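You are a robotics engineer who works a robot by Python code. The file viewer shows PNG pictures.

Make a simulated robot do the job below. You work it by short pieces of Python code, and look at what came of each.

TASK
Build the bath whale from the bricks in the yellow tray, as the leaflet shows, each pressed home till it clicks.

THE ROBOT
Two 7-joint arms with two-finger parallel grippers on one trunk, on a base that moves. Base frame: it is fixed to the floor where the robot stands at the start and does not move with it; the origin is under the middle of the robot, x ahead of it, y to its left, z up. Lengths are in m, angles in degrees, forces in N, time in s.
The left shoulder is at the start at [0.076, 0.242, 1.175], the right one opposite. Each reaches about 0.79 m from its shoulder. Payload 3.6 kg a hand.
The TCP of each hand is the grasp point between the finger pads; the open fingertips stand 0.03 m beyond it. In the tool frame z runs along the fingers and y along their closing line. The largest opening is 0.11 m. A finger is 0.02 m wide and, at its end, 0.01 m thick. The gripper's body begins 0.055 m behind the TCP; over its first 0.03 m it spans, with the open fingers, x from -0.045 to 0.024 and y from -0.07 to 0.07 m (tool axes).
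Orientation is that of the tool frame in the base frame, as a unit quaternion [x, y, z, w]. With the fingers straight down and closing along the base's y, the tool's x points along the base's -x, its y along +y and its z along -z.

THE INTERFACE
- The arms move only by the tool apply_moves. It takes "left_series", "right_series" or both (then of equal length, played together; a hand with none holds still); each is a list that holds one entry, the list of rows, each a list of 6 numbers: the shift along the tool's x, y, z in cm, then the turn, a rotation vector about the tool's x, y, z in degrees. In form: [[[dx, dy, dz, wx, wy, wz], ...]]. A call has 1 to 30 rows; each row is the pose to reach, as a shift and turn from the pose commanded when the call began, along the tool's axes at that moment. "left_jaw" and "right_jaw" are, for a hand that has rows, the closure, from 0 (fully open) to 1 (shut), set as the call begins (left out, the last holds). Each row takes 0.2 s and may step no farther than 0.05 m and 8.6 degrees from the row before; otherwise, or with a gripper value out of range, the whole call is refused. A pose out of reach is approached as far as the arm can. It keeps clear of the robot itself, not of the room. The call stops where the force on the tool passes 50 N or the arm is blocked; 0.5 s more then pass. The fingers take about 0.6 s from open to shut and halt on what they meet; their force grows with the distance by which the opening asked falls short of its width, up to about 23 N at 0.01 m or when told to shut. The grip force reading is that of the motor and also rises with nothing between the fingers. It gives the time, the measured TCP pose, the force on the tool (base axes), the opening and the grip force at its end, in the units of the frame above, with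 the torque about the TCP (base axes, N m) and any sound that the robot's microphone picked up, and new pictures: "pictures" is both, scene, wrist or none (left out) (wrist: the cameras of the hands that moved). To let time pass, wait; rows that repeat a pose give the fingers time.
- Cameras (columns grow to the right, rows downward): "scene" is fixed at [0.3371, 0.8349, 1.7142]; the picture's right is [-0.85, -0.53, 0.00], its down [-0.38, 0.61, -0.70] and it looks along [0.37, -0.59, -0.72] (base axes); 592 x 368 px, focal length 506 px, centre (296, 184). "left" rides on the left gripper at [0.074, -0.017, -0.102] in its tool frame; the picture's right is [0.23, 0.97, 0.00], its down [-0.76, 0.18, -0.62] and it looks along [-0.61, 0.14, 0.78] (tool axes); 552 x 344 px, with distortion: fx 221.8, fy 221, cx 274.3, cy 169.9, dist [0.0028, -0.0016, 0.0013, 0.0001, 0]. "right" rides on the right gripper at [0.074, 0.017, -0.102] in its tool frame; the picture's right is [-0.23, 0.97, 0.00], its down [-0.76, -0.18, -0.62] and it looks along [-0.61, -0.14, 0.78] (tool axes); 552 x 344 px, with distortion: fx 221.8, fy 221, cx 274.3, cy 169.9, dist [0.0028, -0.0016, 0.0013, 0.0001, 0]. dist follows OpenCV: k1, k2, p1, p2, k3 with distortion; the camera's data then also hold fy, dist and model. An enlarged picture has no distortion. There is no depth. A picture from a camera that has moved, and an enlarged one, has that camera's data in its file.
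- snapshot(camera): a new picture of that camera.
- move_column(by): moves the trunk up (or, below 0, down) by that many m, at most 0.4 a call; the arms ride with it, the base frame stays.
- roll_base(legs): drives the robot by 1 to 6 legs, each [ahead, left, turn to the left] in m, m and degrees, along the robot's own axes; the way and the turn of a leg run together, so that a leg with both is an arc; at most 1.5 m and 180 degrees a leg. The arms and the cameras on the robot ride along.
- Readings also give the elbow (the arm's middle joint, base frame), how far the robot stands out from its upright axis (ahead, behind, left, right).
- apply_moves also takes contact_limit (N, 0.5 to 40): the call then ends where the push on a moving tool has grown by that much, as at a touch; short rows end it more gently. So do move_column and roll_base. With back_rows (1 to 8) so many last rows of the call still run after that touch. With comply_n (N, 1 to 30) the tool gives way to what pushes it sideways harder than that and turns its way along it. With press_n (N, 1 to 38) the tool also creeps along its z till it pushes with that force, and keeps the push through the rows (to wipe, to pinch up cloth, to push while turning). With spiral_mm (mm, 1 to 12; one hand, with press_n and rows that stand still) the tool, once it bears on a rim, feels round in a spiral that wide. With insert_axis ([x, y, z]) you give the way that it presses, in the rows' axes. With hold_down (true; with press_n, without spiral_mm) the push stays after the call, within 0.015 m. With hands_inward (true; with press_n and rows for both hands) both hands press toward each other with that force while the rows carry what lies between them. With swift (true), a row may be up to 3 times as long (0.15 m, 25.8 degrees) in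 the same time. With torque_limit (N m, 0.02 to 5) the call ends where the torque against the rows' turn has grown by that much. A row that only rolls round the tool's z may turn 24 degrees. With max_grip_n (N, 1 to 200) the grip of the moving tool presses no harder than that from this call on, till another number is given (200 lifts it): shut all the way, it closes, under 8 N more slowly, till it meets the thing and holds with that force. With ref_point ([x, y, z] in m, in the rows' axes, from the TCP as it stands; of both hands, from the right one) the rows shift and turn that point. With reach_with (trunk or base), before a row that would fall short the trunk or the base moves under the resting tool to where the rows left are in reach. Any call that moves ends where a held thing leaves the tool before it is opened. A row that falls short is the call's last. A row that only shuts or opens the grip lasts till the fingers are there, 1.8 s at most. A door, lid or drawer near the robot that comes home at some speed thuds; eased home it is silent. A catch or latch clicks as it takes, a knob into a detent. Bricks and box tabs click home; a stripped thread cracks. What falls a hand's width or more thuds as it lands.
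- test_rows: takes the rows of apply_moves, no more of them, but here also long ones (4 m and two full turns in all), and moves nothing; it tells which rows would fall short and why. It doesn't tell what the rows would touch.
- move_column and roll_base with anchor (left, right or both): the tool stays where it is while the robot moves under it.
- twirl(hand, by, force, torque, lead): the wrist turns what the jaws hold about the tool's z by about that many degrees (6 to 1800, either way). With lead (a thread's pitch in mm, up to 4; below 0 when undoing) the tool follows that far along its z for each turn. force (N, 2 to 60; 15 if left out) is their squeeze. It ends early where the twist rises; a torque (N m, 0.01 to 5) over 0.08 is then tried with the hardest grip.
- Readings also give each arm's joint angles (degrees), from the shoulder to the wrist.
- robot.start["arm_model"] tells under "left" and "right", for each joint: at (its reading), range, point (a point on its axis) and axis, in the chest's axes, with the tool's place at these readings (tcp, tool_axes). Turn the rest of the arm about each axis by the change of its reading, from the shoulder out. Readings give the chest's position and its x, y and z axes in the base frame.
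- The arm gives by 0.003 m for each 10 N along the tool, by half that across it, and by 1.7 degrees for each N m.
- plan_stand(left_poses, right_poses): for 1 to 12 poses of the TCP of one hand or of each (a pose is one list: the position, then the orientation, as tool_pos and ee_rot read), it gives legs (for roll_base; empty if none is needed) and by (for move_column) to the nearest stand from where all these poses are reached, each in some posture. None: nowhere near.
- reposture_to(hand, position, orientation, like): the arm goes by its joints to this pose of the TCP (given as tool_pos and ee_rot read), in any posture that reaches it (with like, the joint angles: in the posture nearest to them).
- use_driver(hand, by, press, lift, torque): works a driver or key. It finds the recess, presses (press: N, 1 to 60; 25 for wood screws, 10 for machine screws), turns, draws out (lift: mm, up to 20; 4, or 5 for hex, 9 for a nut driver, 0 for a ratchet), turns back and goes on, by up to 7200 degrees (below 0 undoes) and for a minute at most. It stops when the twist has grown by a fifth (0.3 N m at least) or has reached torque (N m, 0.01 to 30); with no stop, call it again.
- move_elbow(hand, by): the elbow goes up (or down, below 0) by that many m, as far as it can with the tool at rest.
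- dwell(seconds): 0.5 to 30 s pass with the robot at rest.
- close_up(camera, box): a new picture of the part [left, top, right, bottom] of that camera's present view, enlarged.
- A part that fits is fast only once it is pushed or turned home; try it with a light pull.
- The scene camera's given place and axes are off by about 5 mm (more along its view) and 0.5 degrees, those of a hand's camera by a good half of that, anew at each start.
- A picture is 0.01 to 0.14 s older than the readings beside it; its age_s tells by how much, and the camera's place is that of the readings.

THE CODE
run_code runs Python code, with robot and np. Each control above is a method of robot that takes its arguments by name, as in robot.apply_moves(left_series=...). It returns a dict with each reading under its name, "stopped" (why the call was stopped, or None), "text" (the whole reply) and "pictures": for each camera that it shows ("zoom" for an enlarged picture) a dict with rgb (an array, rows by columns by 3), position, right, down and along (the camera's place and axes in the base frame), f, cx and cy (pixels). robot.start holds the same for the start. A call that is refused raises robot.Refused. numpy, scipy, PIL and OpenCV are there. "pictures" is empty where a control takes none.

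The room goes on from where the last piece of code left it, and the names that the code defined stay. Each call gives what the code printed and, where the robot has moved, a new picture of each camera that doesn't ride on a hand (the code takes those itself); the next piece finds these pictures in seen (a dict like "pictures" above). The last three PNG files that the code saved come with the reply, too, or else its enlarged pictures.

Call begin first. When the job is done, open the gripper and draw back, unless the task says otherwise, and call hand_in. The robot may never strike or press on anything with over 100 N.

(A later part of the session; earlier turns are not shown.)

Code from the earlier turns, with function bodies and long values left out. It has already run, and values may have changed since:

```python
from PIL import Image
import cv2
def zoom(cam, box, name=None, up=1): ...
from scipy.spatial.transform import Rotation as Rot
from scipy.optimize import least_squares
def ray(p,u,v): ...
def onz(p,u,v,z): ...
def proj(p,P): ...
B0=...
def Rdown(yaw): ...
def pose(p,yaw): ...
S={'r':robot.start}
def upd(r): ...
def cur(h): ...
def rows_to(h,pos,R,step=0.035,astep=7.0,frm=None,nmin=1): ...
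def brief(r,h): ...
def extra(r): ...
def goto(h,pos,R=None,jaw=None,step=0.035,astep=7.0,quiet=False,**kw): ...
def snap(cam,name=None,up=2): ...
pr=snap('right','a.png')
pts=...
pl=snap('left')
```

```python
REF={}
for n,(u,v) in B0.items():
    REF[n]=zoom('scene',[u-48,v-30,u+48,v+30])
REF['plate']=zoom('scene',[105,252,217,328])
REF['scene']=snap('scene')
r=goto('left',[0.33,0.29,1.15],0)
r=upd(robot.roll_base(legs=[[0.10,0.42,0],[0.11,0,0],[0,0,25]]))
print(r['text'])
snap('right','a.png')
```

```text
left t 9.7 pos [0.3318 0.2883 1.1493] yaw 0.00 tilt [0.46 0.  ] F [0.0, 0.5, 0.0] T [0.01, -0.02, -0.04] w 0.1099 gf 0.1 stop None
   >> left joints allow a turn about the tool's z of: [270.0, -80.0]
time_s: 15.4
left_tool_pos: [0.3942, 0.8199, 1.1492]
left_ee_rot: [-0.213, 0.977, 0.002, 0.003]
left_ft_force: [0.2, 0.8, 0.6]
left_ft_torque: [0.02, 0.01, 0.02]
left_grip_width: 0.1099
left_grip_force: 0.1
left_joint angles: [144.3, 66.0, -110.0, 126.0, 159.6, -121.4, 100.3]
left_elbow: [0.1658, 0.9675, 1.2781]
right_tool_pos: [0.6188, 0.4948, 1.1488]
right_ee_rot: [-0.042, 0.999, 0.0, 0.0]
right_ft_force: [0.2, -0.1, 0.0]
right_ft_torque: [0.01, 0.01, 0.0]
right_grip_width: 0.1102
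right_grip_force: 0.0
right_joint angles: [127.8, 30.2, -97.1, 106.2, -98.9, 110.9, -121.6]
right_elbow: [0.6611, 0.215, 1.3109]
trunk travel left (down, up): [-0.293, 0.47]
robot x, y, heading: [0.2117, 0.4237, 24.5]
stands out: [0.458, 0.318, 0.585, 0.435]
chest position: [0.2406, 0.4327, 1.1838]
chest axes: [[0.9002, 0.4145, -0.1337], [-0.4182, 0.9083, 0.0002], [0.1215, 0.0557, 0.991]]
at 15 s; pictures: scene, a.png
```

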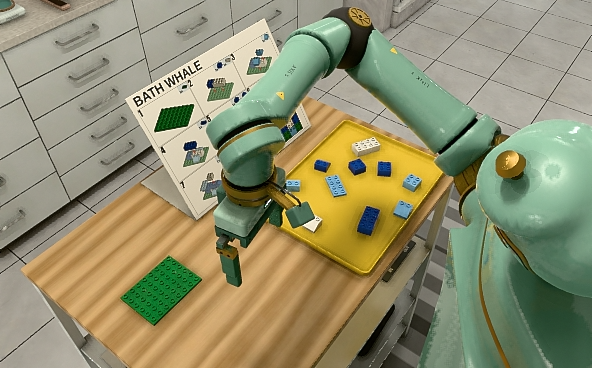

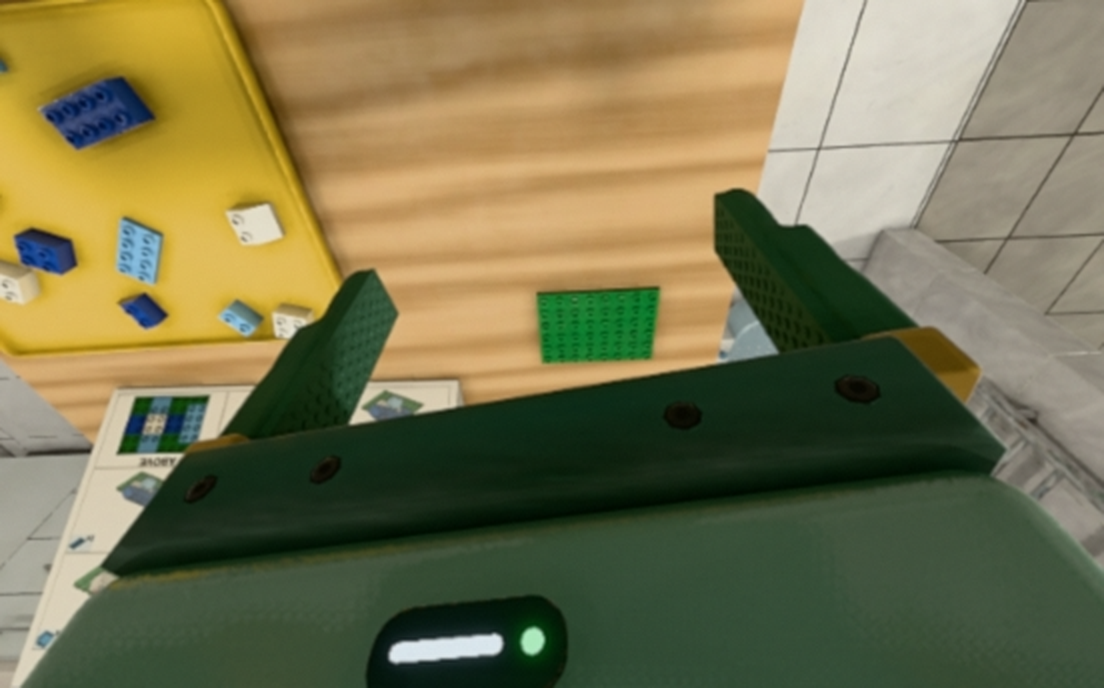

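```python
r=upd(robot.move_column(by=-0.08)); print(r['text'])
def test(h,pos,R):
    if not isinstance(R,Rot): R=Rdown(R)
    rows=rows_to(h,pos,R,0.05,15)
    t=robot.test_rows(**{h+'_series':[rows]})
    return t['text']
for pos,yaw in [([0.852,0.505,0.895],-5),([0.852,0.56,0.895],-95),([0.852,0.56,1.0],-95),([0.852,0.46,0.895],85),([0.69,-0.07,0.89],-45),([0.75,0.045,0.89],0),([0.53,0.07,0.89],0),([0.79,0.19,0.89],0)]:
    print(pos,yaw,test('right',pos,yaw))
```

```text
time_s: 17.0
left_tool_pos: [0.3931, 0.8203, 1.0684]
left_ee_rot: [-0.212, 0.977, 0.004, 0.001]
left_ft_force: [0.7, 1.3, 0.3]
left_ft_torque: [0.0, 0.02, 0.0]
left_grip_width: 0.1099
left_grip_force: 0.1
left_joint angles: [164.9, 66.9, -124.7, 131.9, 160.3, -115.7, 97.2]
left_elbow: [0.1678, 0.9694, 1.2143]
right_tool_pos: [0.6201, 0.4925, 1.0695]
right_ee_rot: [-0.041, 0.999, -0.002, 0.002]
right_ft_force: [0.4, -0.1, 0.4]
right_ft_torque: [-0.02, 0.0, 0.04]
right_grip_width: 0.1102
right_grip_force: 0.1
right_joint angles: [131.4, 32.1, -92.9, 112.8, -99.8, 112.8, -116.5]
right_elbow: [0.6938, 0.2202, 1.2223]
trunk travel left (down, up): [-0.213, 0.55]
robot x, y, heading: [0.2116, 0.4237, 24.5]
stands out: [0.458, 0.318, 0.591, 0.442]
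chest position: [0.2693, 0.4445, 1.1055]
chest axes: [[0.8874, 0.4076, -0.2152], [-0.4174, 0.9087, -0.0002], [0.1955, 0.09, 0.9766]]
[0.852, 0.505, 0.895] -5 every row is in reach
[0.852, 0.56, 0.895] -95 every row is in reach
[0.852, 0.56, 1.0] -95 every row is in reach
[0.852, 0.46, 0.895] 85 right hand would fall short: row 4, 5, 6 (row 4: joint 7 at its end (1 is at the shoulder); short by 0.032 m and 9.0 degrees; another posture of the arm reaches the last pose; with reach_with the robot looks for a place from which the rows are in reach)
[0.69, -0.07, 0.89] -45 every row is in reach
[0.75, 0.045, 0.89] 0 right hand would fall short: row 10 (row 10: joint 7 at its end (1 is at the shoulder); short by 0.021 m and 0.0 degrees; another posture of the arm reaches the last pose; with reach_with the robot looks for a place from which the rows are in reach)
[0.53, 0.07, 0.89] 0 right hand would fall short: row 4, 5, 6, 7, 8, 9, 10 (row 4: joint 4 at its end (1 is at the shoulder); short by 0.039 m and 0.0 degrees; the last pose is in reach with the trunk moved by 0.1 m; with reach_with the robot looks for a place from which the rows are in reach)
[0.79, 0.19, 0.89] 0 every row is in reach
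at 17 s; pictures: scene
```

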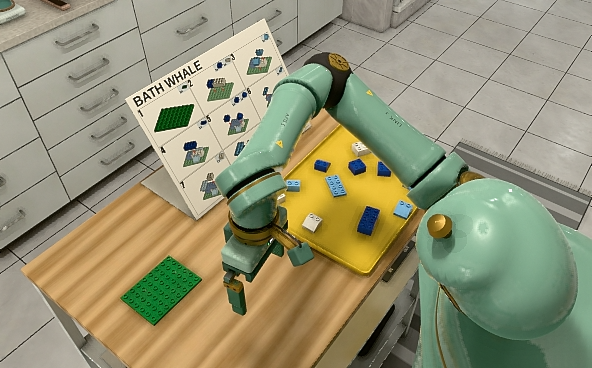

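```python
r=goto('right',[0.84,0.505,0.96],-5)
pr=snap('right','a.png')
c=proj(pr,[0.852,0.505,0.861])[0]; print(c)
z=zoom('right',[int(c[0]-100),int(c[1]-62),int(c[0]+100),int(c[1]+62)],'b.png',2)
print({k:v for k,v in z.items() if k!='rgb'}); print({k:v for k,v in pr.items() if k!='rgb'})
print(r['text'])
```

```text
right t 19.9 pos [0.8373 0.508  0.9599] yaw -4.82 tilt [0.12 0.22] F [0.5, 0.4, 0.2] T [0.0, -0.01, 0.01] w 0.1102 gf 0.1 stop None
   >> right joints allow a turn about the tool's z of: [330.0, -30.0]
[274.4437 112.0373]
{'position': array([0.7668, 0.5317, 1.0628]), 'right': array([0.3089, 0.9511, 0.0039]), 'down': array([ 0.7431, -0.2439,  0.6232]), 'along': array([ 0.5937, -0.1894, -0.7821]), 'f': 611.9, 'cx': 276.8, 'cy': 333.7, 'age_s': 0.04}
{'position': array([0.7668, 0.5317, 1.0628]), 'right': array([0.3089, 0.9511, 0.0039]), 'down': array([ 0.7431, -0.2439,  0.6232]), 'along': array([ 0.5937, -0.1894, -0.7821]), 'f': 221.8, 'cx': 274.3, 'cy': 169.9, 'fy': 221.0, 'dist': array([ 0.0028, -0.0016,  0.0013,  0.0001,  0.    ]), 'model': 'radial', 'age_s': 0.04}
time_s: 19.9
left_tool_pos: [0.3941, 0.8206, 1.0675]
left_ee_rot: [-0.212, 0.977, 0.004, 0.002]
left_ft_force: [-0.3, -1.0, 0.5]
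left_ft_torque: [-0.03, -0.01, -0.02]
left_grip_width: 0.1099
left_grip_force: 0.0
left_joint angles: [164.8, 66.9, -124.6, 131.9, 160.1, -115.6, 97.2]
left_elbow: [0.1678, 0.9694, 1.2143]
right_tool_pos: [0.8373, 0.508, 0.9599]
right_ee_rot: [0.042, 0.999, 0.002, 0.001]
right_ft_force: [0.5, 0.4, 0.2]
right_ft_torque: [0.0, -0.01, 0.01]
right_grip_width: 0.1102
right_grip_force: 0.1
right_joint angles: [116.6, 25.3, -106.1, 68.9, -106.7, 103.0, -141.4]
right_elbow: [0.7135, 0.2661, 1.1552]
right joints allow a turn about the tool's z of: [330.0, -30.0]
trunk travel left (down, up): [-0.213, 0.55]
robot x, y, heading: [0.2117, 0.4238, 24.5]
stands out: [0.654, 0.318, 0.591, 0.424]
chest position: [0.2678, 0.4457, 1.1056]
chest axes: [[0.8873, 0.4074, -0.2163], [-0.4173, 0.9088, -0.0002], [0.1965, 0.0904, 0.9763]]
at 20 s; pictures: scene, a.png, b.png
```

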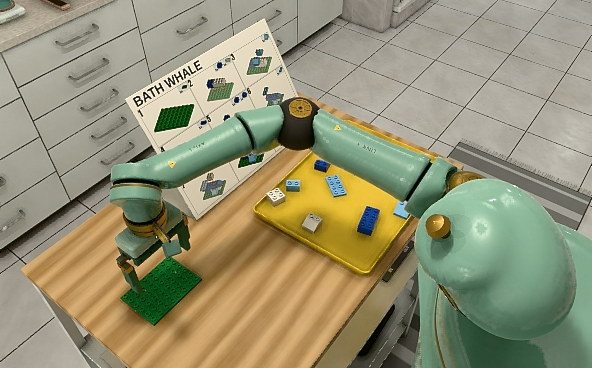

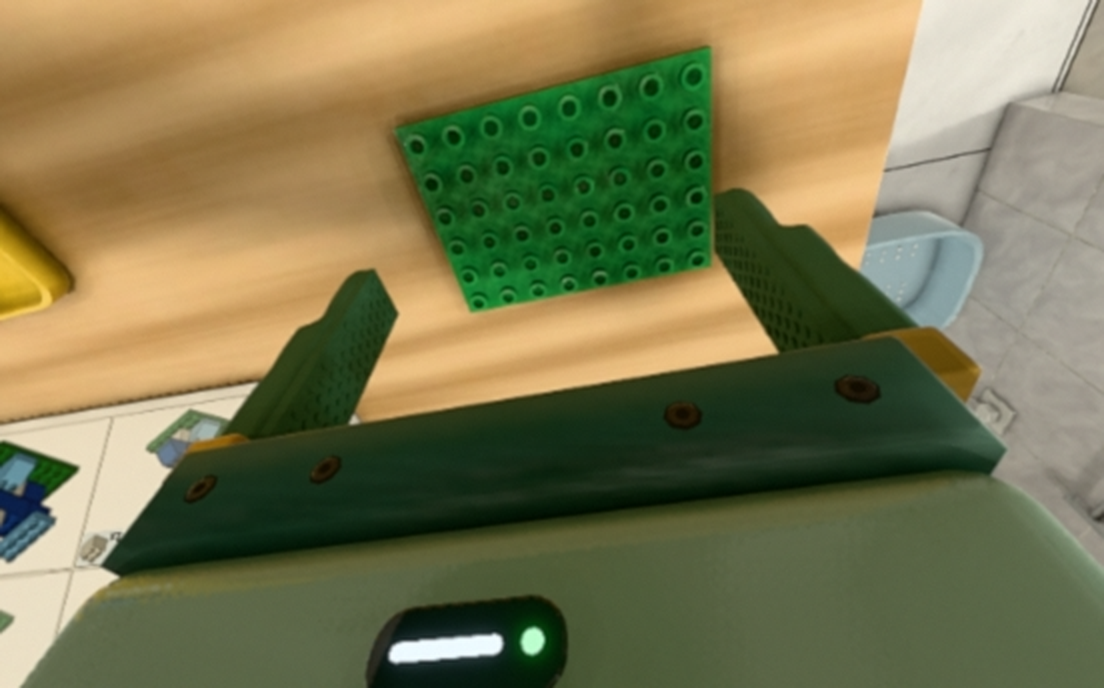

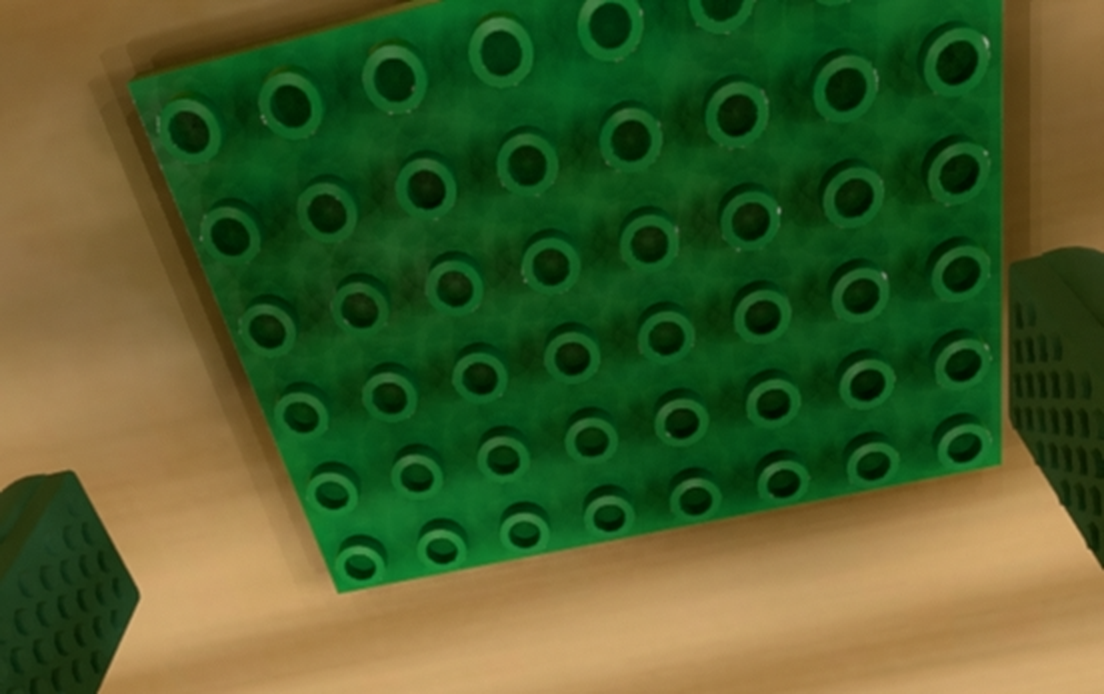

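```python
from scipy import ndimage as ndi
PITCH=0.016
def camT(p):
    Rm=np.stack([p['right'],p['down'],p['along']],1).astype(float)
    U,_,Vt=np.linalg.svd(Rm); return U@Vt,np.array(p['position'],float)
def projc(p,Pc):
    Pc=np.asarray(Pc); return np.stack([p['cx']+p['f']*Pc[...,0]/Pc[...,2],p['cy']+p['f']*Pc[...,1]/Pc[...,2]],-1)
def gray(p):
    if 'g' not in p:
        a=p['rgb'].astype(float); p['g']=ndi.gaussian_filter(np.log(a.sum(2)/3+8),0.6)
    return p['g']
def find_studs(p,Rco,tco,pts,search=0.003,rin=0.0029,res=0.0001,thr=0.45):
    # Rco,tco: object->camera; pts: stud-top centres in the object frame. returns pixel places and scores
    g=gray(p); out=[]
    h=int(0.0046/res); s=int(search/res)
    yy,xx=np.mgrid[-h:h+1,-h:h+1]*res; rr=np.hypot(xx,yy)
    T=(np.tanh((rr-rin)/0.0003)).astype(np.float32); M=((rr<0.0043)&(rr>0.0016)).astype(np.float32)
    Y,X=np.mgrid[-h-s:h+s+1,-h-s:h+s+1]*res
    for k,P in enumerate(pts):
        G=np.stack([X+P[0],Y+P[1],np.full_like(X,P[2])],-1)@Rco.T+tco
        uv=projc(p,G)
        c=projc(p,Rco@P+tco); 
        m=0.005*p['f']/(Rco@P+tco)[2]
        if not(m<c[0]<g.shape[1]-m and m<c[1]<g.shape[0]-m): continue
        I=ndi.map_coordinates(g,[uv[...,1],uv[...,0]],order=1,mode='nearest').astype(np.float32)
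        C=np.nan_to_num(cv2.matchTemplate(I,T,cv2.TM_CCOEFF_NORMED,mask=M),nan=-1,posinf=-1,neginf=-1)
        iy,ix=np.unravel_index(C.argmax(),C.shape)
        if C.max()<thr or iy in(0,2*s) or ix in (0,2*s): continue
        dx=0.5*(C[iy,ix-1]-C[iy,ix+1])/(C[iy,ix-1]-2*C[iy,ix]+C[iy,ix+1]); dy=0.5*(C[iy-1,ix]-C[iy+1,ix])/(C[iy-1,ix]-2*C[iy,ix]+C[iy+1,ix])
        Q=P+np.array([(ix+dx-s)*res,(iy+dy-s)*res,0])
        out.append((k,projc(p,Rco@Q+tco),float(C.max())))
    return out
def pnp(p,Rco,tco,pts,det):
    P=np.array([pts[d[0]] for d in det]); U=np.array([d[1] for d in det])
    f=lambda x:(projc(p,P@(Rot.from_rotvec(x[:3]).as_matrix()@Rco).T+tco+x[3:])-U).ravel()
    s=least_squares(f,np.zeros(6),loss='soft_l1',f_scale=0.3,x_scale=[1,1,1,.1,.1,.1])
    return Rot.from_rotvec(s.x[:3]).as_matrix()@Rco,tco+s.x[3:],np.linalg.norm(s.fun.reshape(-1,2),axis=1)
# plate frame: origin = middle of plate at stud-top height; X = leaflet's right (i), Y = away (j)
PL=np.array([[(i-3.5)*PITCH,(j-2.5)*PITCH,0] for i in range(8) for j in range(6)])
def Rz(a): return Rot.from_euler('z',a,degrees=True).as_matrix()
plate=dict(t=np.array([0.8517,0.506,0.861]),yaw=-95.25)
def obj2cam(p,Ro,to):
    Rc,tc=camT(p); return Rc.T@Ro,Rc.T@(to-tc)
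def draw(p,Rco,tco,pts,det,name,up=2):
    im=cv2.resize(p['rgb'],None,fx=up,fy=up,interpolation=cv2.INTER_CUBIC)
    a=np.linspace(0,2*np.pi,40)
    for P in pts:
        for r_ in(0.0029,):
            c=projc(p,(P+np.stack([r_*np.cos(a),r_*np.sin(a),0*a],1))@Rco.T+tco)
            cv2.polylines(im,[np.round(((c+0.5)*up-0.5)*16).astype(np.int32)],True,(255,0,0),1,cv2.LINE_AA,4)
    for d in det: cv2.circle(im,tuple(np.round(((d[1]+.5)*up-.5)*16).astype(int)),32,(255,255,0),-1,cv2.LINE_AA,4)
    Image.fromarray(im).save(name)
def fit_plate(p,Ro,to,pts=PL,name=None,search=0.005,camf=None):
    Rco,tco=obj2cam(p,Ro,to) if camf is None else (camf[0].T@Ro,camf[0].T@(to-camf[1]))
    for s in(search,0.002,0.001):
        det=find_studs(p,Rco,tco,pts,s); Rco,tco,e=pnp(p,Rco,tco,pts,det)
    if name: draw(p,Rco,tco,pts,det,name)
    return Rco,tco,det,e
for p_,nm in((z,'a.png'),(REF['plate'],'b.png')):
    Rco,tco,det,e=fit_plate(p_,Rz(plate['yaw']),plate['t'],name=nm)
    Rc,tc=camT(p_)
    print(len(det),np.median(e),e.max(),np.mean([d[2] for d in det]),Rc@tco+tc,Rot.from_matrix(Rc@Rco).as_euler('ZYX',degrees=True))
```

```text
39 0.10242452647839789 0.2489736209150395 0.9650939641854702 [0.8424 0.5011 0.87  ] [-95.1493  -0.176   -0.0053]
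48 0.051569115839114485 0.12830517531878277 0.928373821079731 [0.8514 0.5069 0.8623] [-95.3345   0.0522  -0.1101]
at 20 s; pictures: a.png, b.png
```

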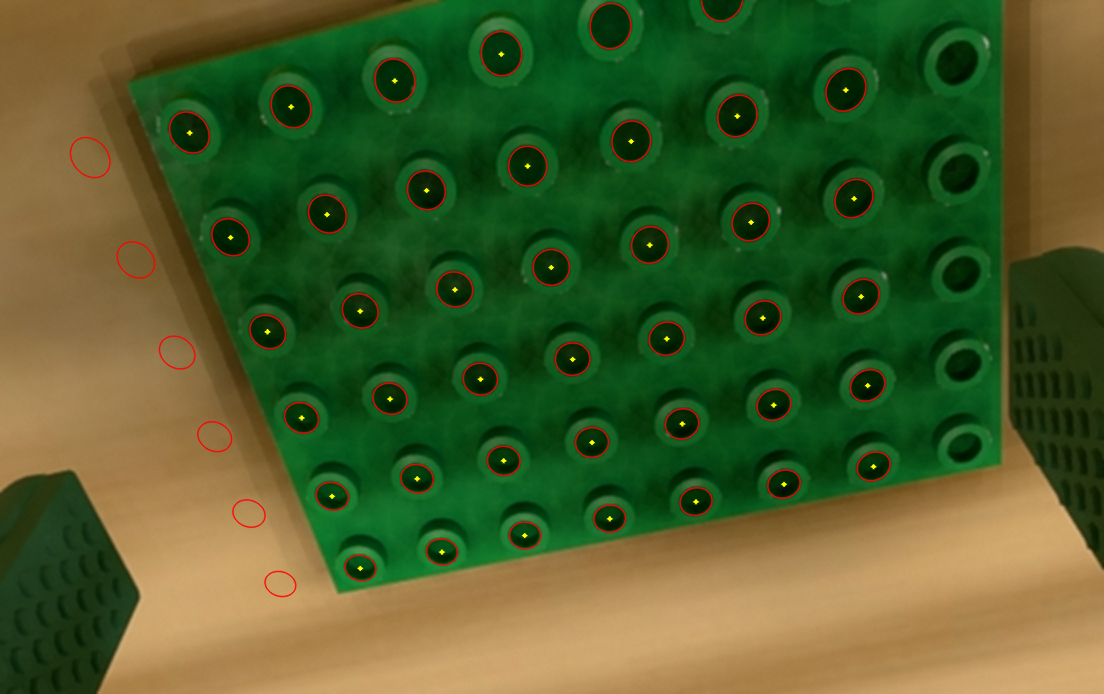

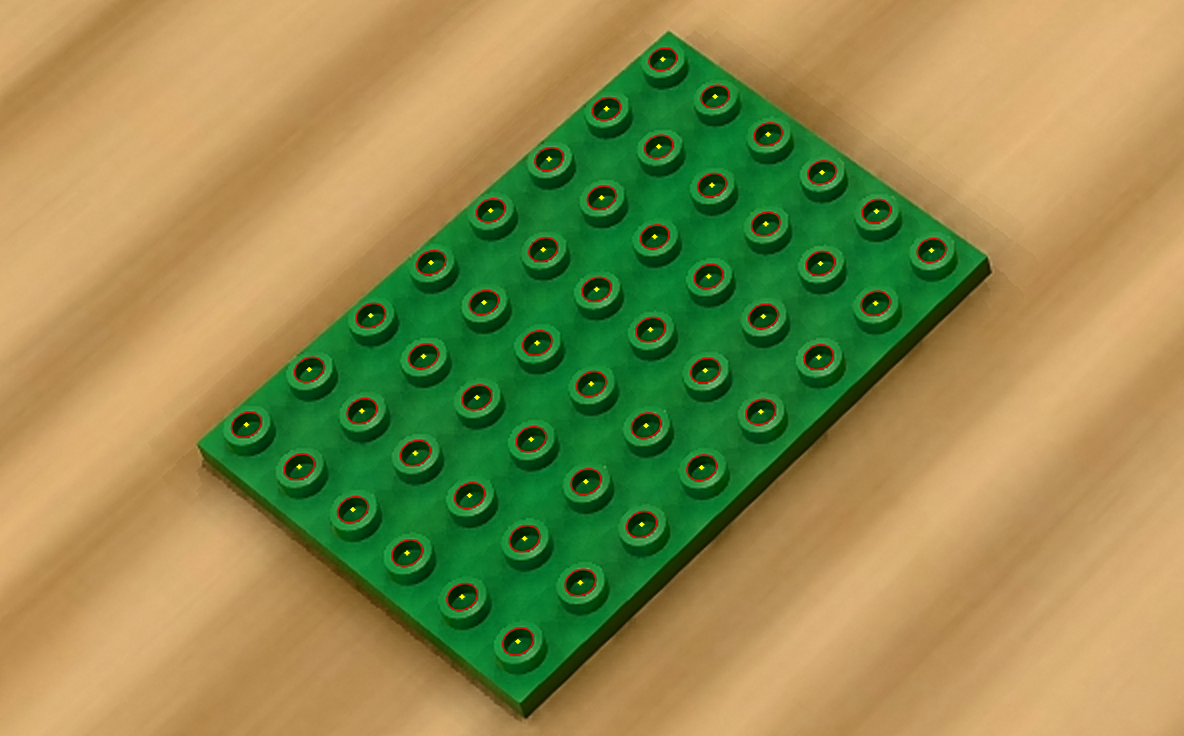

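```python
plate=dict(t=np.array([0.8438,0.517,0.870]),yaw=-95.2)
CMD={h:cur(h) for h in('left','right')}
def sync(h): CMD[h]=cur(h)
def goto(h,pos,R=None,jaw=None,step=0.035,astep=7.0,quiet=False,nmin=1,hold=0,**kw):
    if R is None: R=CMD[h][1]
    elif not isinstance(R,Rot): R=Rdown(R)
    while True:
        rows=rows_to(h,pos,R,step,astep,frm=CMD[h],nmin=nmin)
        rows=rows+[rows[-1]]*hold
        last=len(rows)<=30
        a={h+'_series':[rows[:30]]}
        if jaw is not None: a[h+'_jaw']=float(jaw)
        r=upd(robot.apply_moves(**a,**kw))
        w=np.array(rows[:30][-1]); p0,R0=CMD[h]
        CMD[h]=(p0+R0.apply(w[:3]/100),R0*Rot.from_rotvec(w[3:],degrees=True))
        dev=np.linalg.norm(CMD[h][0]-cur(h)[0])
        if r['stopped'] or dev>0.008:
            print('RESYNC dev',dev); sync(h); quiet=False; break
        if last: break
    if not quiet: brief(r,h); extra(r)
    return r
def zoom_at(cam,pts,margin=12,name=None,up=2):
    p=snap(cam); uv=proj(p,pts); H,W=p['rgb'].shape[:2]
    b=[max(0,uv[:,0].min()-margin),max(0,uv[:,1].min()-margin),min(W,uv[:,0].max()+margin),min(H,uv[:,1].max()+margin)]
    return zoom(cam,[int(round(x)) for x in b],name,up)
def plate_pts(): return PL@Rz(plate['yaw']).T+plate['t']
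CAL=[]
def cal_view(name=None):
    z=zoom_at('right',plate_pts())
    Rco,tco,det,e=fit_plate(z,Rz(plate['yaw']),plate['t'],name=name,search=0.007)
    Rc,tc=camT(z)
    CAL.append(dict(z=z,Rco=Rco,tco=tco,det=det,cmd=CMD['right'],tool=cur('right')))
    print(len(det),'%.2f %.2f'%(np.median(e),e.max()),Rc@tco+tc,Rot.from_matrix(Rc@Rco).as_euler('ZYX',degrees=True),'tool-cmd',(cur('right')[0]-CMD['right'][0])*1000)
cal_view()
for pos,yaw in [([0.844,0.517,0.94],-5),([0.844,0.517,1.0],-5),([0.844,0.517,0.96],-50),([0.844,0.517,0.96],-95),([0.85,0.53,1.0],-95),([0.844,0.517,0.94],-95)]:
    goto('right',pos,yaw,quiet=True); cal_view('a.png')
print(S['r']['text'])
```

```text
48 0.09 0.27 [0.8438 0.517  0.87  ] [-95.1579  -0.2132  -0.0719] tool-cmd [0. 0. 0.]
Traceback (most recent call last):
  File "code15", line 31, in cal_view
    Rco,tco,det,e=fit_plate(z,Rz(plate['yaw']),plate['t'],name=name,search=0.007)
                  ~~~~~~~~~^^^^^^^^^^^^^^^^^^^^^^^^^^^^^^^^^^^^^^^^^^^^^^^^^^^^^^
  File "code14", line 57, in fit_plate
    det=find_studs(p,Rco,tco,pts,s); Rco,tco,e=pnp(p,Rco,tco,pts,det)
                                               ~~~^^^^^^^^^^^^^^^^^^^
  File "code14", line 37, in pnp
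    s=least_squares(f,np.zeros(6),loss='soft_l1',f_scale=0.3,x_scale=[1,1,1,.1,.1,.1])
  File "code14", line 36, in <lambda>
    f=lambda x:(projc(p,P@(Rot.from_rotvec(x[:3]).as_matrix()@Rco).T+tco+x[3:])-U).ravel()
                        ~^~~~~~~~~~~~~~~~~~~~~~~~~~~~~~~~~~~~~~~~~~~
ValueError: matmul: Input operand 1 has a mismatch in its core dimension 0, with gufunc signature (n?,k),(k,m?)->(n?,m?) (size 3 is different from 0)
at 20 s; pictures: scene, 067_zoom.png, 070_zoom.png
```

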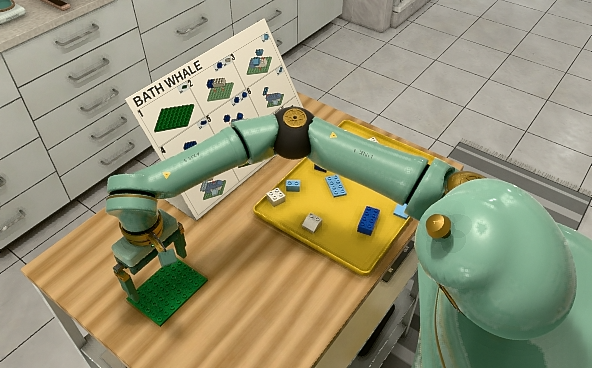

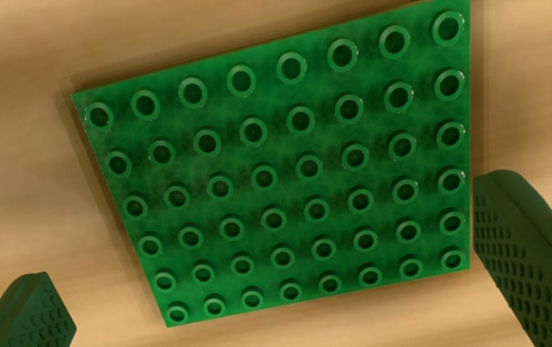

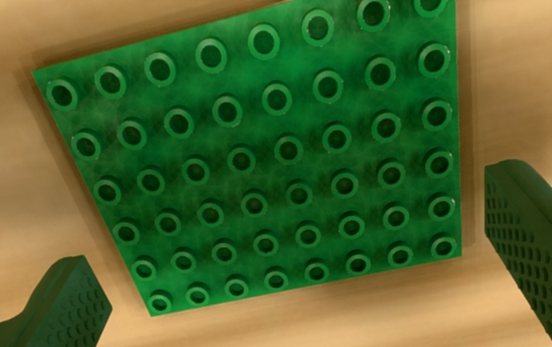

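```python
print(S['r']['text']); print(CMD['right'][0])
z2=zoom('scene',[105,252,217,328],'a.png',2)
Image.fromarray(REF['plate']['rgb']).resize((1184,736)).save('b.png')
pr=snap('right','c.png')
print({k:v for k,v in pr.items() if k!='rgb'})
```

```text
time_s: 20.5
left_tool_pos: [0.3941, 0.8205, 1.0676]
left_ee_rot: [-0.212, 0.977, 0.004, 0.002]
left_ft_force: [0.0, -0.2, -0.7]
left_ft_torque: [-0.02, -0.01, -0.01]
left_grip_width: 0.1099
left_grip_force: 0.0
left_joint angles: [164.8, 66.9, -124.6, 131.9, 160.1, -115.6, 97.2]
left_elbow: [0.1678, 0.9694, 1.2143]
right_tool_pos: [0.8435, 0.5159, 0.9406]
right_ee_rot: [0.042, 0.999, 0.002, 0.0]
right_ft_force: [0.4, 0.2, -0.3]
right_ft_torque: [0.01, -0.01, -0.01]
right_grip_width: 0.1102
right_grip_force: 0.1
right_joint angles: [114.0, 23.3, -106.1, 65.4, -106.8, 101.2, -141.9]
right_elbow: [0.7167, 0.2789, 1.1409]
right joints allow a turn about the tool's z of: [330.0, -30.0]
trunk travel left (down, up): [-0.213, 0.55]
robot x, y, heading: [0.2117, 0.4238, 24.5]
stands out: [0.663, 0.318, 0.591, 0.414]
chest position: [0.2678, 0.4456, 1.1056]
chest axes: [[0.8873, 0.4074, -0.2162], [-0.4173, 0.9088, -0.0001], [0.1965, 0.0903, 0.9763]]
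[0.844 0.517 0.94 ]
{'position': array([0.7717, 0.5388, 1.0434]), 'right': array([0.3097, 0.9508, 0.0043]), 'down': array([ 0.743 , -0.2449,  0.6229]), 'along': array([ 0.5932, -0.1898, -0.7824]), 'f': 221.8, 'cx': 274.3, 'cy': 169.9, 'fy': 221.0, 'dist': array([ 0.0028, -0.0016,  0.0013,  0.0001,  0.    ]), 'model': 'radial', 'age_s': 0.036}
at 21 s; pictures: a.png, b.png, c.png
```

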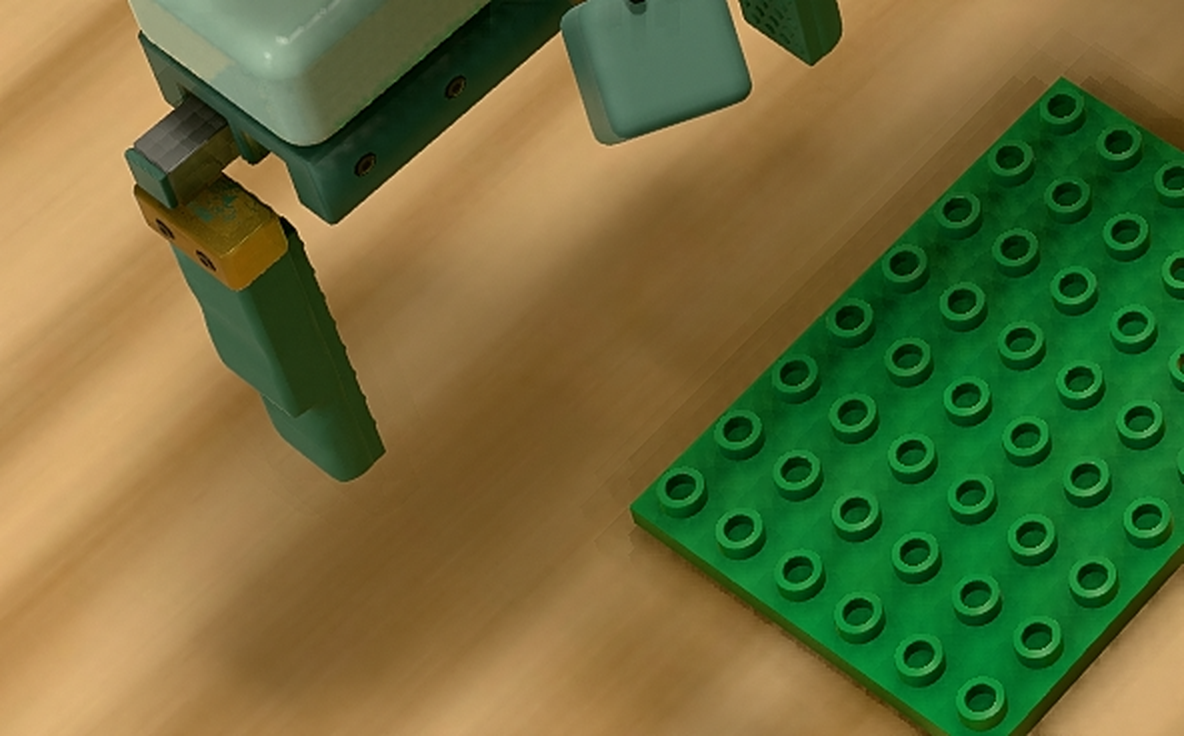

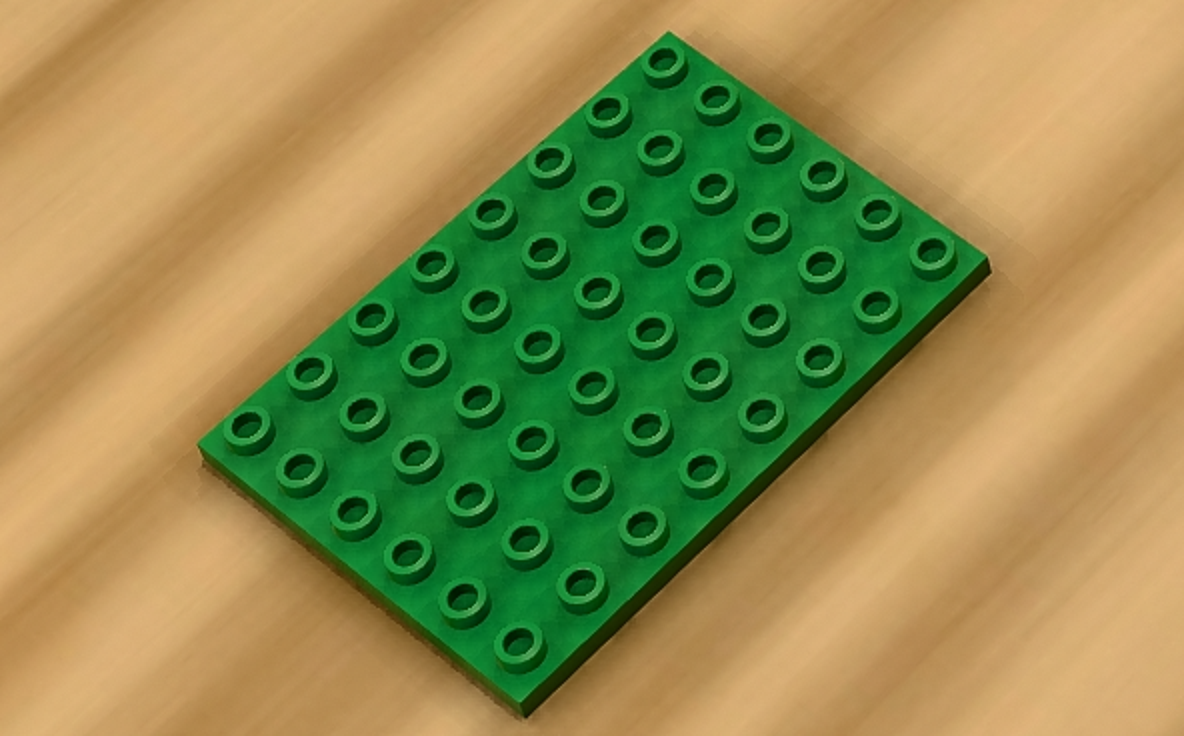

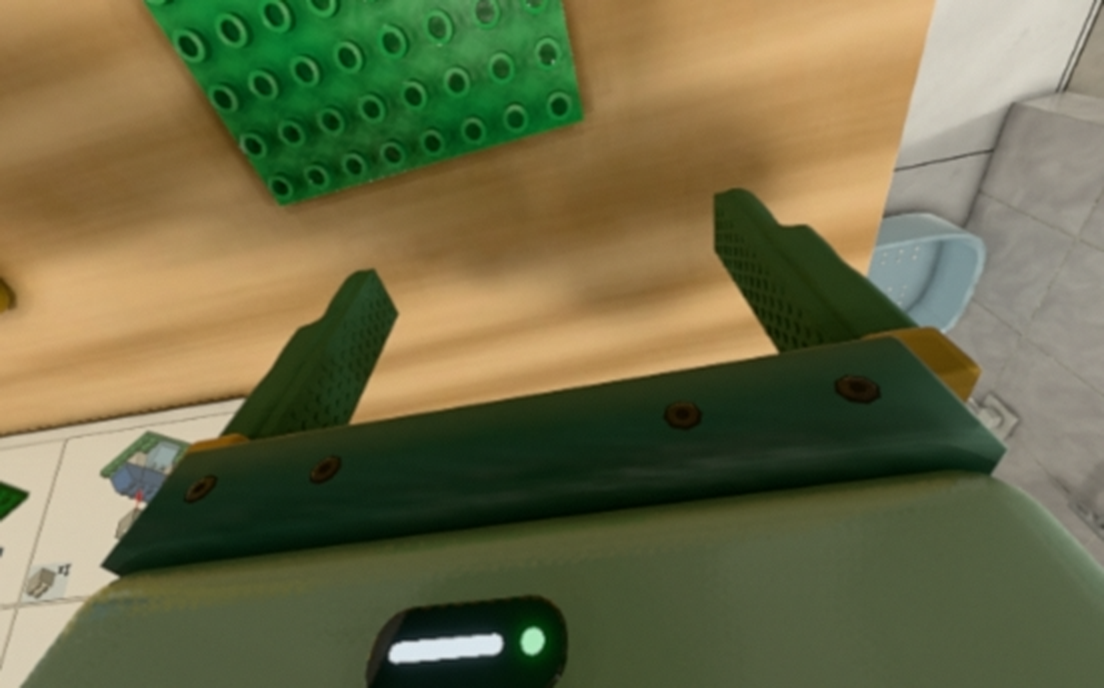

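```python
s1=zoom('scene',[110,235,270,345])
r=upd(robot.dwell(seconds=3)); brief(r,'right'); extra(r)
s2=zoom('scene',[110,235,270,345],'a.png',2)
print(np.abs(s1['rgb'].astype(float)-s2['rgb']).mean())
def green_mask(p):
    a=p['rgb'].astype(float); return (a[...,1]>1.8*a[...,0])&(a[...,1]>1.4*a[...,2])&(a[...,1]>60)
for s_ in (s1,s2):
    m=green_mask(s_); lab,n=ndi.label(m); k=np.argmax(np.bincount(lab.ravel())[1:])+1
    yy,xx=np.nonzero(lab==k); P=np.array([onz(s_,u,v,0.857)[:2] for u,v in zip(xx[::5],yy[::5])],np.float32)
    print(cv2.minAreaRect(P*1000))
```

```text
right t 24.0 pos [0.8435 0.5158 0.9406] yaw -4.82 tilt [0.12 0.22] F [0.5, -0.5, 0.0] T [0.0, 0.0, 0.01] w 0.1102 gf 0.1 stop None
1.0568540687426558
((770.0773315429688, 470.57806396484375), (128.156494140625, 95.17517852783203), 86.6827163696289)
((770.121826171875, 470.6461181640625), (128.15394592285156, 95.28524780273438), 86.57830810546875)
at 24 s; pictures: scene, a.png
```

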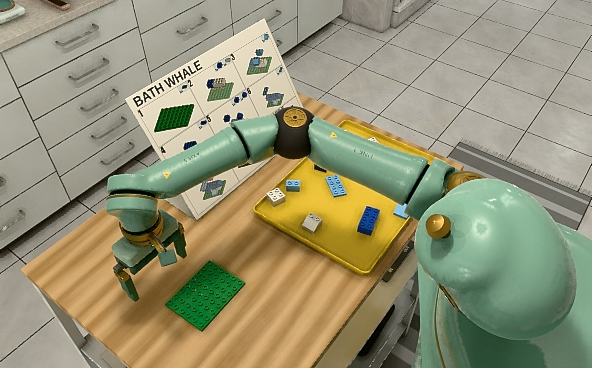

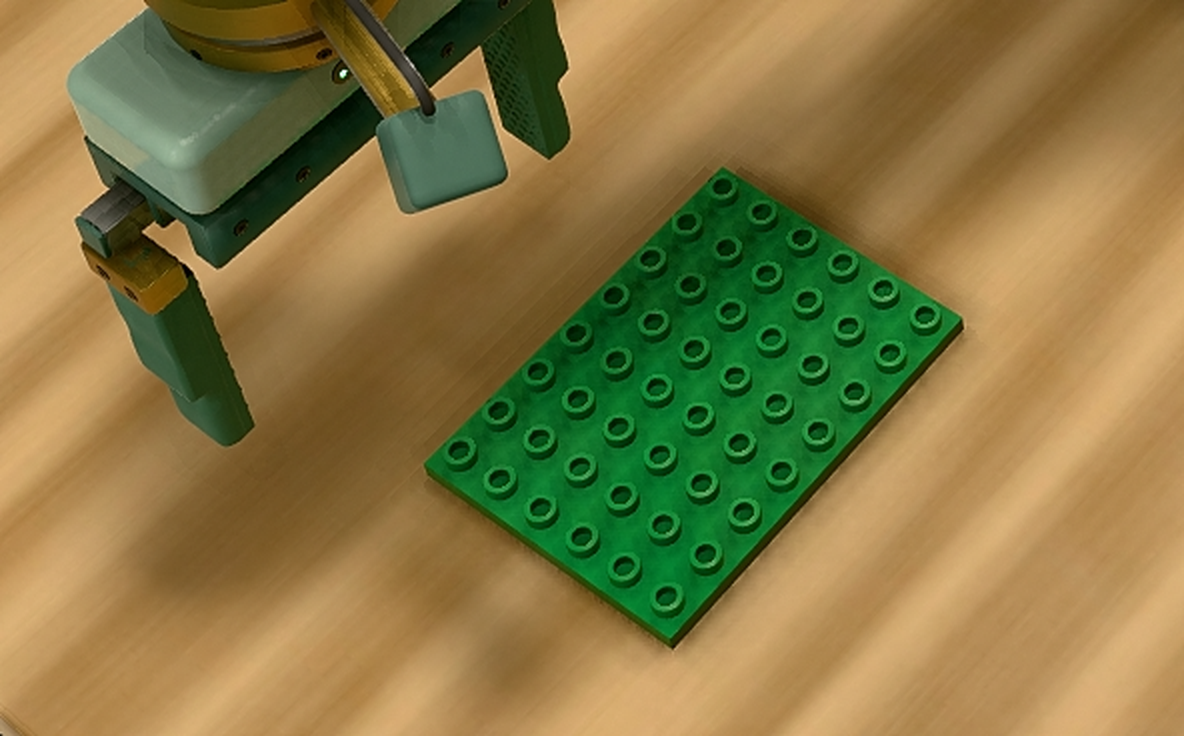

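```python
Rco,tco,det,e=fit_plate(s2,Rz(-93.4),np.array([0.7665,0.473,0.8623]))
Rc,tc=camT(s2); ts=Rc@tco+tc; ea=Rot.from_matrix(Rc@Rco).as_euler('ZYX',degrees=True)
print(len(det),np.median(e),ts,ea)
plate=dict(t=ts+np.array([-0.0076,0.0101,0.0077]),yaw=ea[0]); print(plate)
CAL0=CAL; CAL=[]
c=plate['t']
for d,yaw in [([0,0,0.09],-3),([0,0,0.07],-3),([0.01,0,0.14],-3),([0,0,0.09],-48),([0,0,0.09],-93),([0.01,0.0,0.14],-93),([0,-0.01,0.07],-93),([0,0,0.09],-138),([0.0,0,0.09],-183)]:
    goto('right',c+d,yaw,quiet=True,hold=1); cal_view('a.png')
print(S['r']['text'])
```

```text
48 0.07058328576641192 [0.7698 0.4707 0.8628] [-93.4102   0.1055  -0.1878]
{'t': array([0.7622, 0.4808, 0.8705]), 'yaw': np.float64(-93.4101613997978)}
48 0.10 0.32 [0.7619 0.4803 0.8704] [-93.3741  -0.2155  -0.062 ] tool-cmd [-0.8085 -0.7527 -0.0126]
48 0.13 0.33 [0.7608 0.4797 0.872 ] [-93.2673  -0.1732  -0.0581] tool-cmd [-1.1085  0.2473 -1.2126]
48 0.10 0.34 [0.7627 0.4797 0.871 ] [-93.2885  -0.2609  -0.1311] tool-cmd [-0.9085 -0.5527  0.4874]
47 0.12 0.96 [0.7638 0.4827 0.8709] [-93.488   -0.0878   0.0538] tool-cmd [ 0.2915 -0.3527  0.0874]
46 0.20 0.66 [0.765  0.4866 0.8692] [-93.2797   0.3737  -0.1235] tool-cmd [ 0.9915  0.9473 -0.1126]
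47 0.16 0.51 [0.7654 0.4848 0.8703] [-93.343    0.3574  -0.1093] tool-cmd [ 0.4915 -0.7527  0.7874]
45 0.22 1.55 [0.765  0.4865 0.8713] [-93.3861   0.3373  -0.0499] tool-cmd [ 0.9915 -0.1527 -0.7126]
47 0.15 0.59 [0.7678 0.4865 0.8702] [-93.3469   0.183   -0.0349] tool-cmd [ 0.8915  0.5473 -1.1126]
40 0.12 0.49 [0.7554 0.4832 0.8695] [-93.3667   0.1258   0.0353] tool-cmd [ 0.2915 -1.2527 -1.5126]
time_s: 36.2
left_tool_pos: [0.3938, 0.8201, 1.0677]
left_ee_rot: [-0.212, 0.977, 0.004, 0.002]
left_ft_force: [0.1, -0.4, -0.5]
left_ft_torque: [-0.04, -0.02, 0.01]
left_grip_width: 0.1099
left_grip_force: 0.0
left_joint angles: [165.6, 66.8, -124.5, 131.9, 161.0, -116.1, 97.6]
left_elbow: [0.1669, 0.9698, 1.2105]
right_tool_pos: [0.7625, 0.4795, 0.959]
right_ee_rot: [1.0, -0.028, 0.001, 0.0]
right_ft_force: [-0.2, 0.0, -0.3]
right_ft_torque: [-0.03, 0.01, 0.01]
right_grip_width: 0.1102
right_grip_force: 0.0
right_joint angles: [106.9, 36.5, -86.4, 94.8, -126.0, 117.9, 46.8]
right_elbow: [0.7196, 0.2064, 1.1095]
right joints allow a turn about the tool's z of: [140.0, -230.0]
trunk travel left (down, up): [-0.213, 0.55]
robot x, y, heading: [0.2117, 0.4238, 24.5]
stands out: [0.607, 0.318, 0.591, 0.47]
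chest position: [0.2691, 0.4468, 1.1032]
chest axes: [[0.8866, 0.4071, -0.2197], [-0.4173, 0.9088, 0.0], [0.1997, 0.0917, 0.9756]]
at 36 s; pictures: scene, a.png
```

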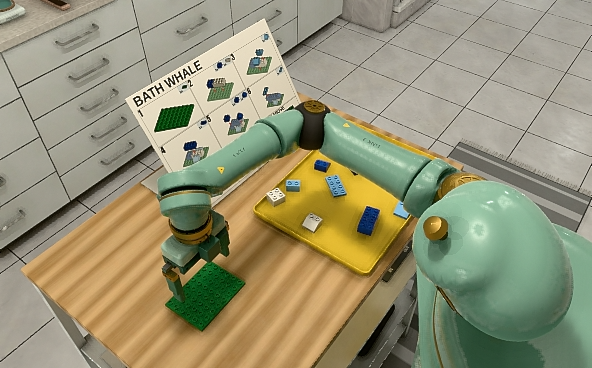

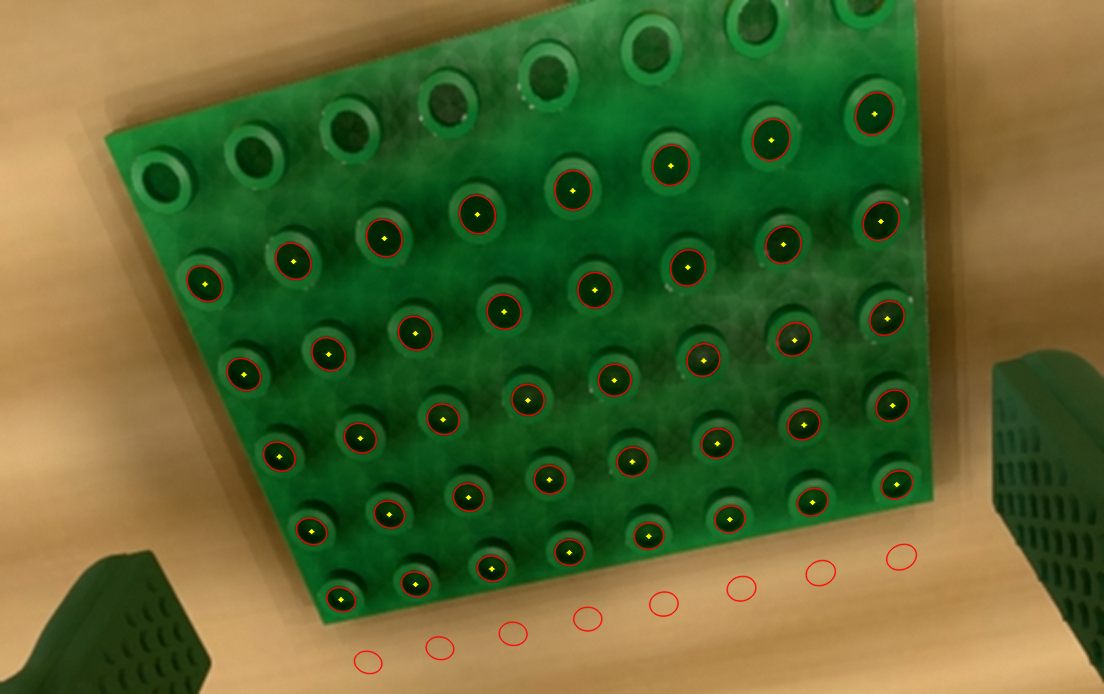

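```python
plate['t']=np.array([0.7663,0.4815,0.8704]); plate['yaw']=-93.35
q=CAL[-1]; q['Rco'],q['tco'],q['det'],e=fit_plate(q['z'],Rz(plate['yaw']),np.array([0.7714,0.4822,0.8695]),search=0.003); print(len(q['det']),np.median(e))
c=plate['t']
for d,yaw,tx,ty in [([0,0,0.10],-93,15,0),([0,0,0.10],-93,-15,0),([0,0.0,0.10],-93,0,15),([0,0,0.10],-93,0,-15),([0,0,0.09],-93,0,0)]:
    R=Rdown(yaw)*Rot.from_euler('xy',[tx,ty],degrees=True)
    goto('right',c-R.apply([0,0,d[2]]),R,quiet=True,hold=1); cal_view()
Rn=np.array([[-0.23,0.97,0],[-0.76,-0.18,-0.62],[-0.61,-0.14,0.78]]).T; U,_,Vt=np.linalg.svd(Rn); Rn=U@Vt; tn=np.array([0.074,0.017,-0.102])
def src(q,kind):
    if kind=='cam':
        Rc,tc=camT(q['z']); Rt=Rc@Rn.T; return tc-Rt@tn,Rt
    p,R=q[kind]; return p,R.as_matrix()
SOL={}
for kind in('cam','tool','cmd'):
    def f(x):
        Rm=Rot.from_rotvec(x[:3]).as_matrix()@Rn; tm=tn+x[3:6]
        Rp=Rot.from_rotvec(x[6:9]).as_matrix()@Rz(plate['yaw']); tp=c+x[9:12]; out=[]
        for q in CAL:
            p,Rt=src(q,kind)
            out+=list((p+Rt@(tm+Rm@q['tco']*(1+x[12]))-tp)*1000)+list(Rot.from_matrix(Rt@Rm@q['Rco']@Rp.T).as_rotvec(degrees=True)*4)
        return np.array(out)
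    s=least_squares(f,np.zeros(13),x_scale=0.01); SOL[kind]=s.x
    E=s.fun.reshape(-1,6)
    print(kind,'rms',np.sqrt((E**2).mean(0))/[1,1,1,4,4,4],'\n mount',np.degrees(s.x[:3]),s.x[3:6]*1000,'plate',np.degrees(s.x[6:9]),c+s.x[9:12],'scale',s.x[12])
    print(np.round(E[:,:3].T,1))
```

```text
46 0.13402711897104147
47 0.14 0.51 [0.7662 0.4847 0.87  ] [-93.2259   0.1754  -0.1207] tool-cmd [-0.4464 -0.5454  1.7074]
47 0.14 0.89 [0.765  0.4849 0.8705] [-93.2889   0.2431  -0.0639] tool-cmd [ 1.2464 -1.0546  1.0074]
47 0.23 2.22 [0.7648 0.4849 0.8727] [-93.3752   0.2559   0.0836] tool-cmd [0.0546 1.5464 0.8074]
47 0.11 0.24 [0.7657 0.4849 0.8705] [-93.403    0.1671   0.0039] tool-cmd [-0.4546 -0.6464  0.5074]
47 0.17 0.97 [0.7656 0.4856 0.8715] [-93.3347   0.3594  -0.1376] tool-cmd [-0.4 -0.8 -0.7]
cam rms [0.6839 0.7015 0.8427 0.1168 0.0892 0.0694] 
 mount [-0.1587 -0.1548  0.0931] [-4.1915  1.0074  2.4727] plate [ 0.0416 -0.0845 -0.0804] [0.7666 0.4812 0.8696] scale -0.006230232484246627
[[-0.4 -1.5  0.7  1.1 -0.4  0.3 -0.3 -0.9  0.5  0.7  0.  -0.4  0.5  0.3]
 [ 0.5 -0.2 -0.1 -0.6  1.1 -0.8  1.   1.4 -0.1 -0.8 -0.6 -0.1 -0.7  0.1]
 [-0.4  1.1  0.5  0.1 -1.6 -0.2  0.4 -0.5 -1.3 -1.   0.3  0.9  0.9  0.8]]
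tool rms [0.4471 0.6268 0.7197 0.1627 0.1053 0.054 ] 
 mount [-0.1032 -0.0994 -0.3931] [-3.4447  1.4035 -7.3729] plate [ 0.0216 -0.1014  0.293 ] [0.7665 0.4802 0.8732] scale 0.02296996808952546
[[ 0.5 -0.1 -0.6 -0.   0.3  0.6  0.6  0.3 -0.4  0.2  0.  -0.1 -1.  -0.3]
 [-0.5  0.2  0.6 -0.7  0.2 -0.6  0.9  0.9 -0.3 -0.9 -0.   0.3  0.7 -0.9]
 [ 0.5 -0.8 -0.6 -0.3 -0.3 -0.2 -0.2 -0.6 -1.2  1.1  1.   1.   0.7 -0. ]]
cmd rms [0.3663 0.4881 0.3302 0.1304 0.1256 0.1144] 
 mount [ 0.0671 -0.0731  0.0149] [-4.5734  2.0597  1.9559] plate [ 0.115  -0.0543  0.0812] [0.7664 0.4811 0.8686] scale -0.000690438624316776
[[ 0.4  0.2 -0.2 -0.9 -0.4  0.6 -0.1  0.1 -0.2 -0.3  0.1  0.5  0.   0.1]
 [-0.2 -0.5  1.  -0.5 -0.9  0.1  0.6  0.4 -0.  -0.3  0.5 -0.3  0.2 -0.1]
 [ 0.3 -0.2 -0.1 -0.6 -0.4  0.  -0.2  0.3  0.1 -0.4  0.2  0.6  0.1  0.4]]
at 45 s; pictures: scene, 114_zoom.png, 117_zoom.png, 120_zoom.png
```

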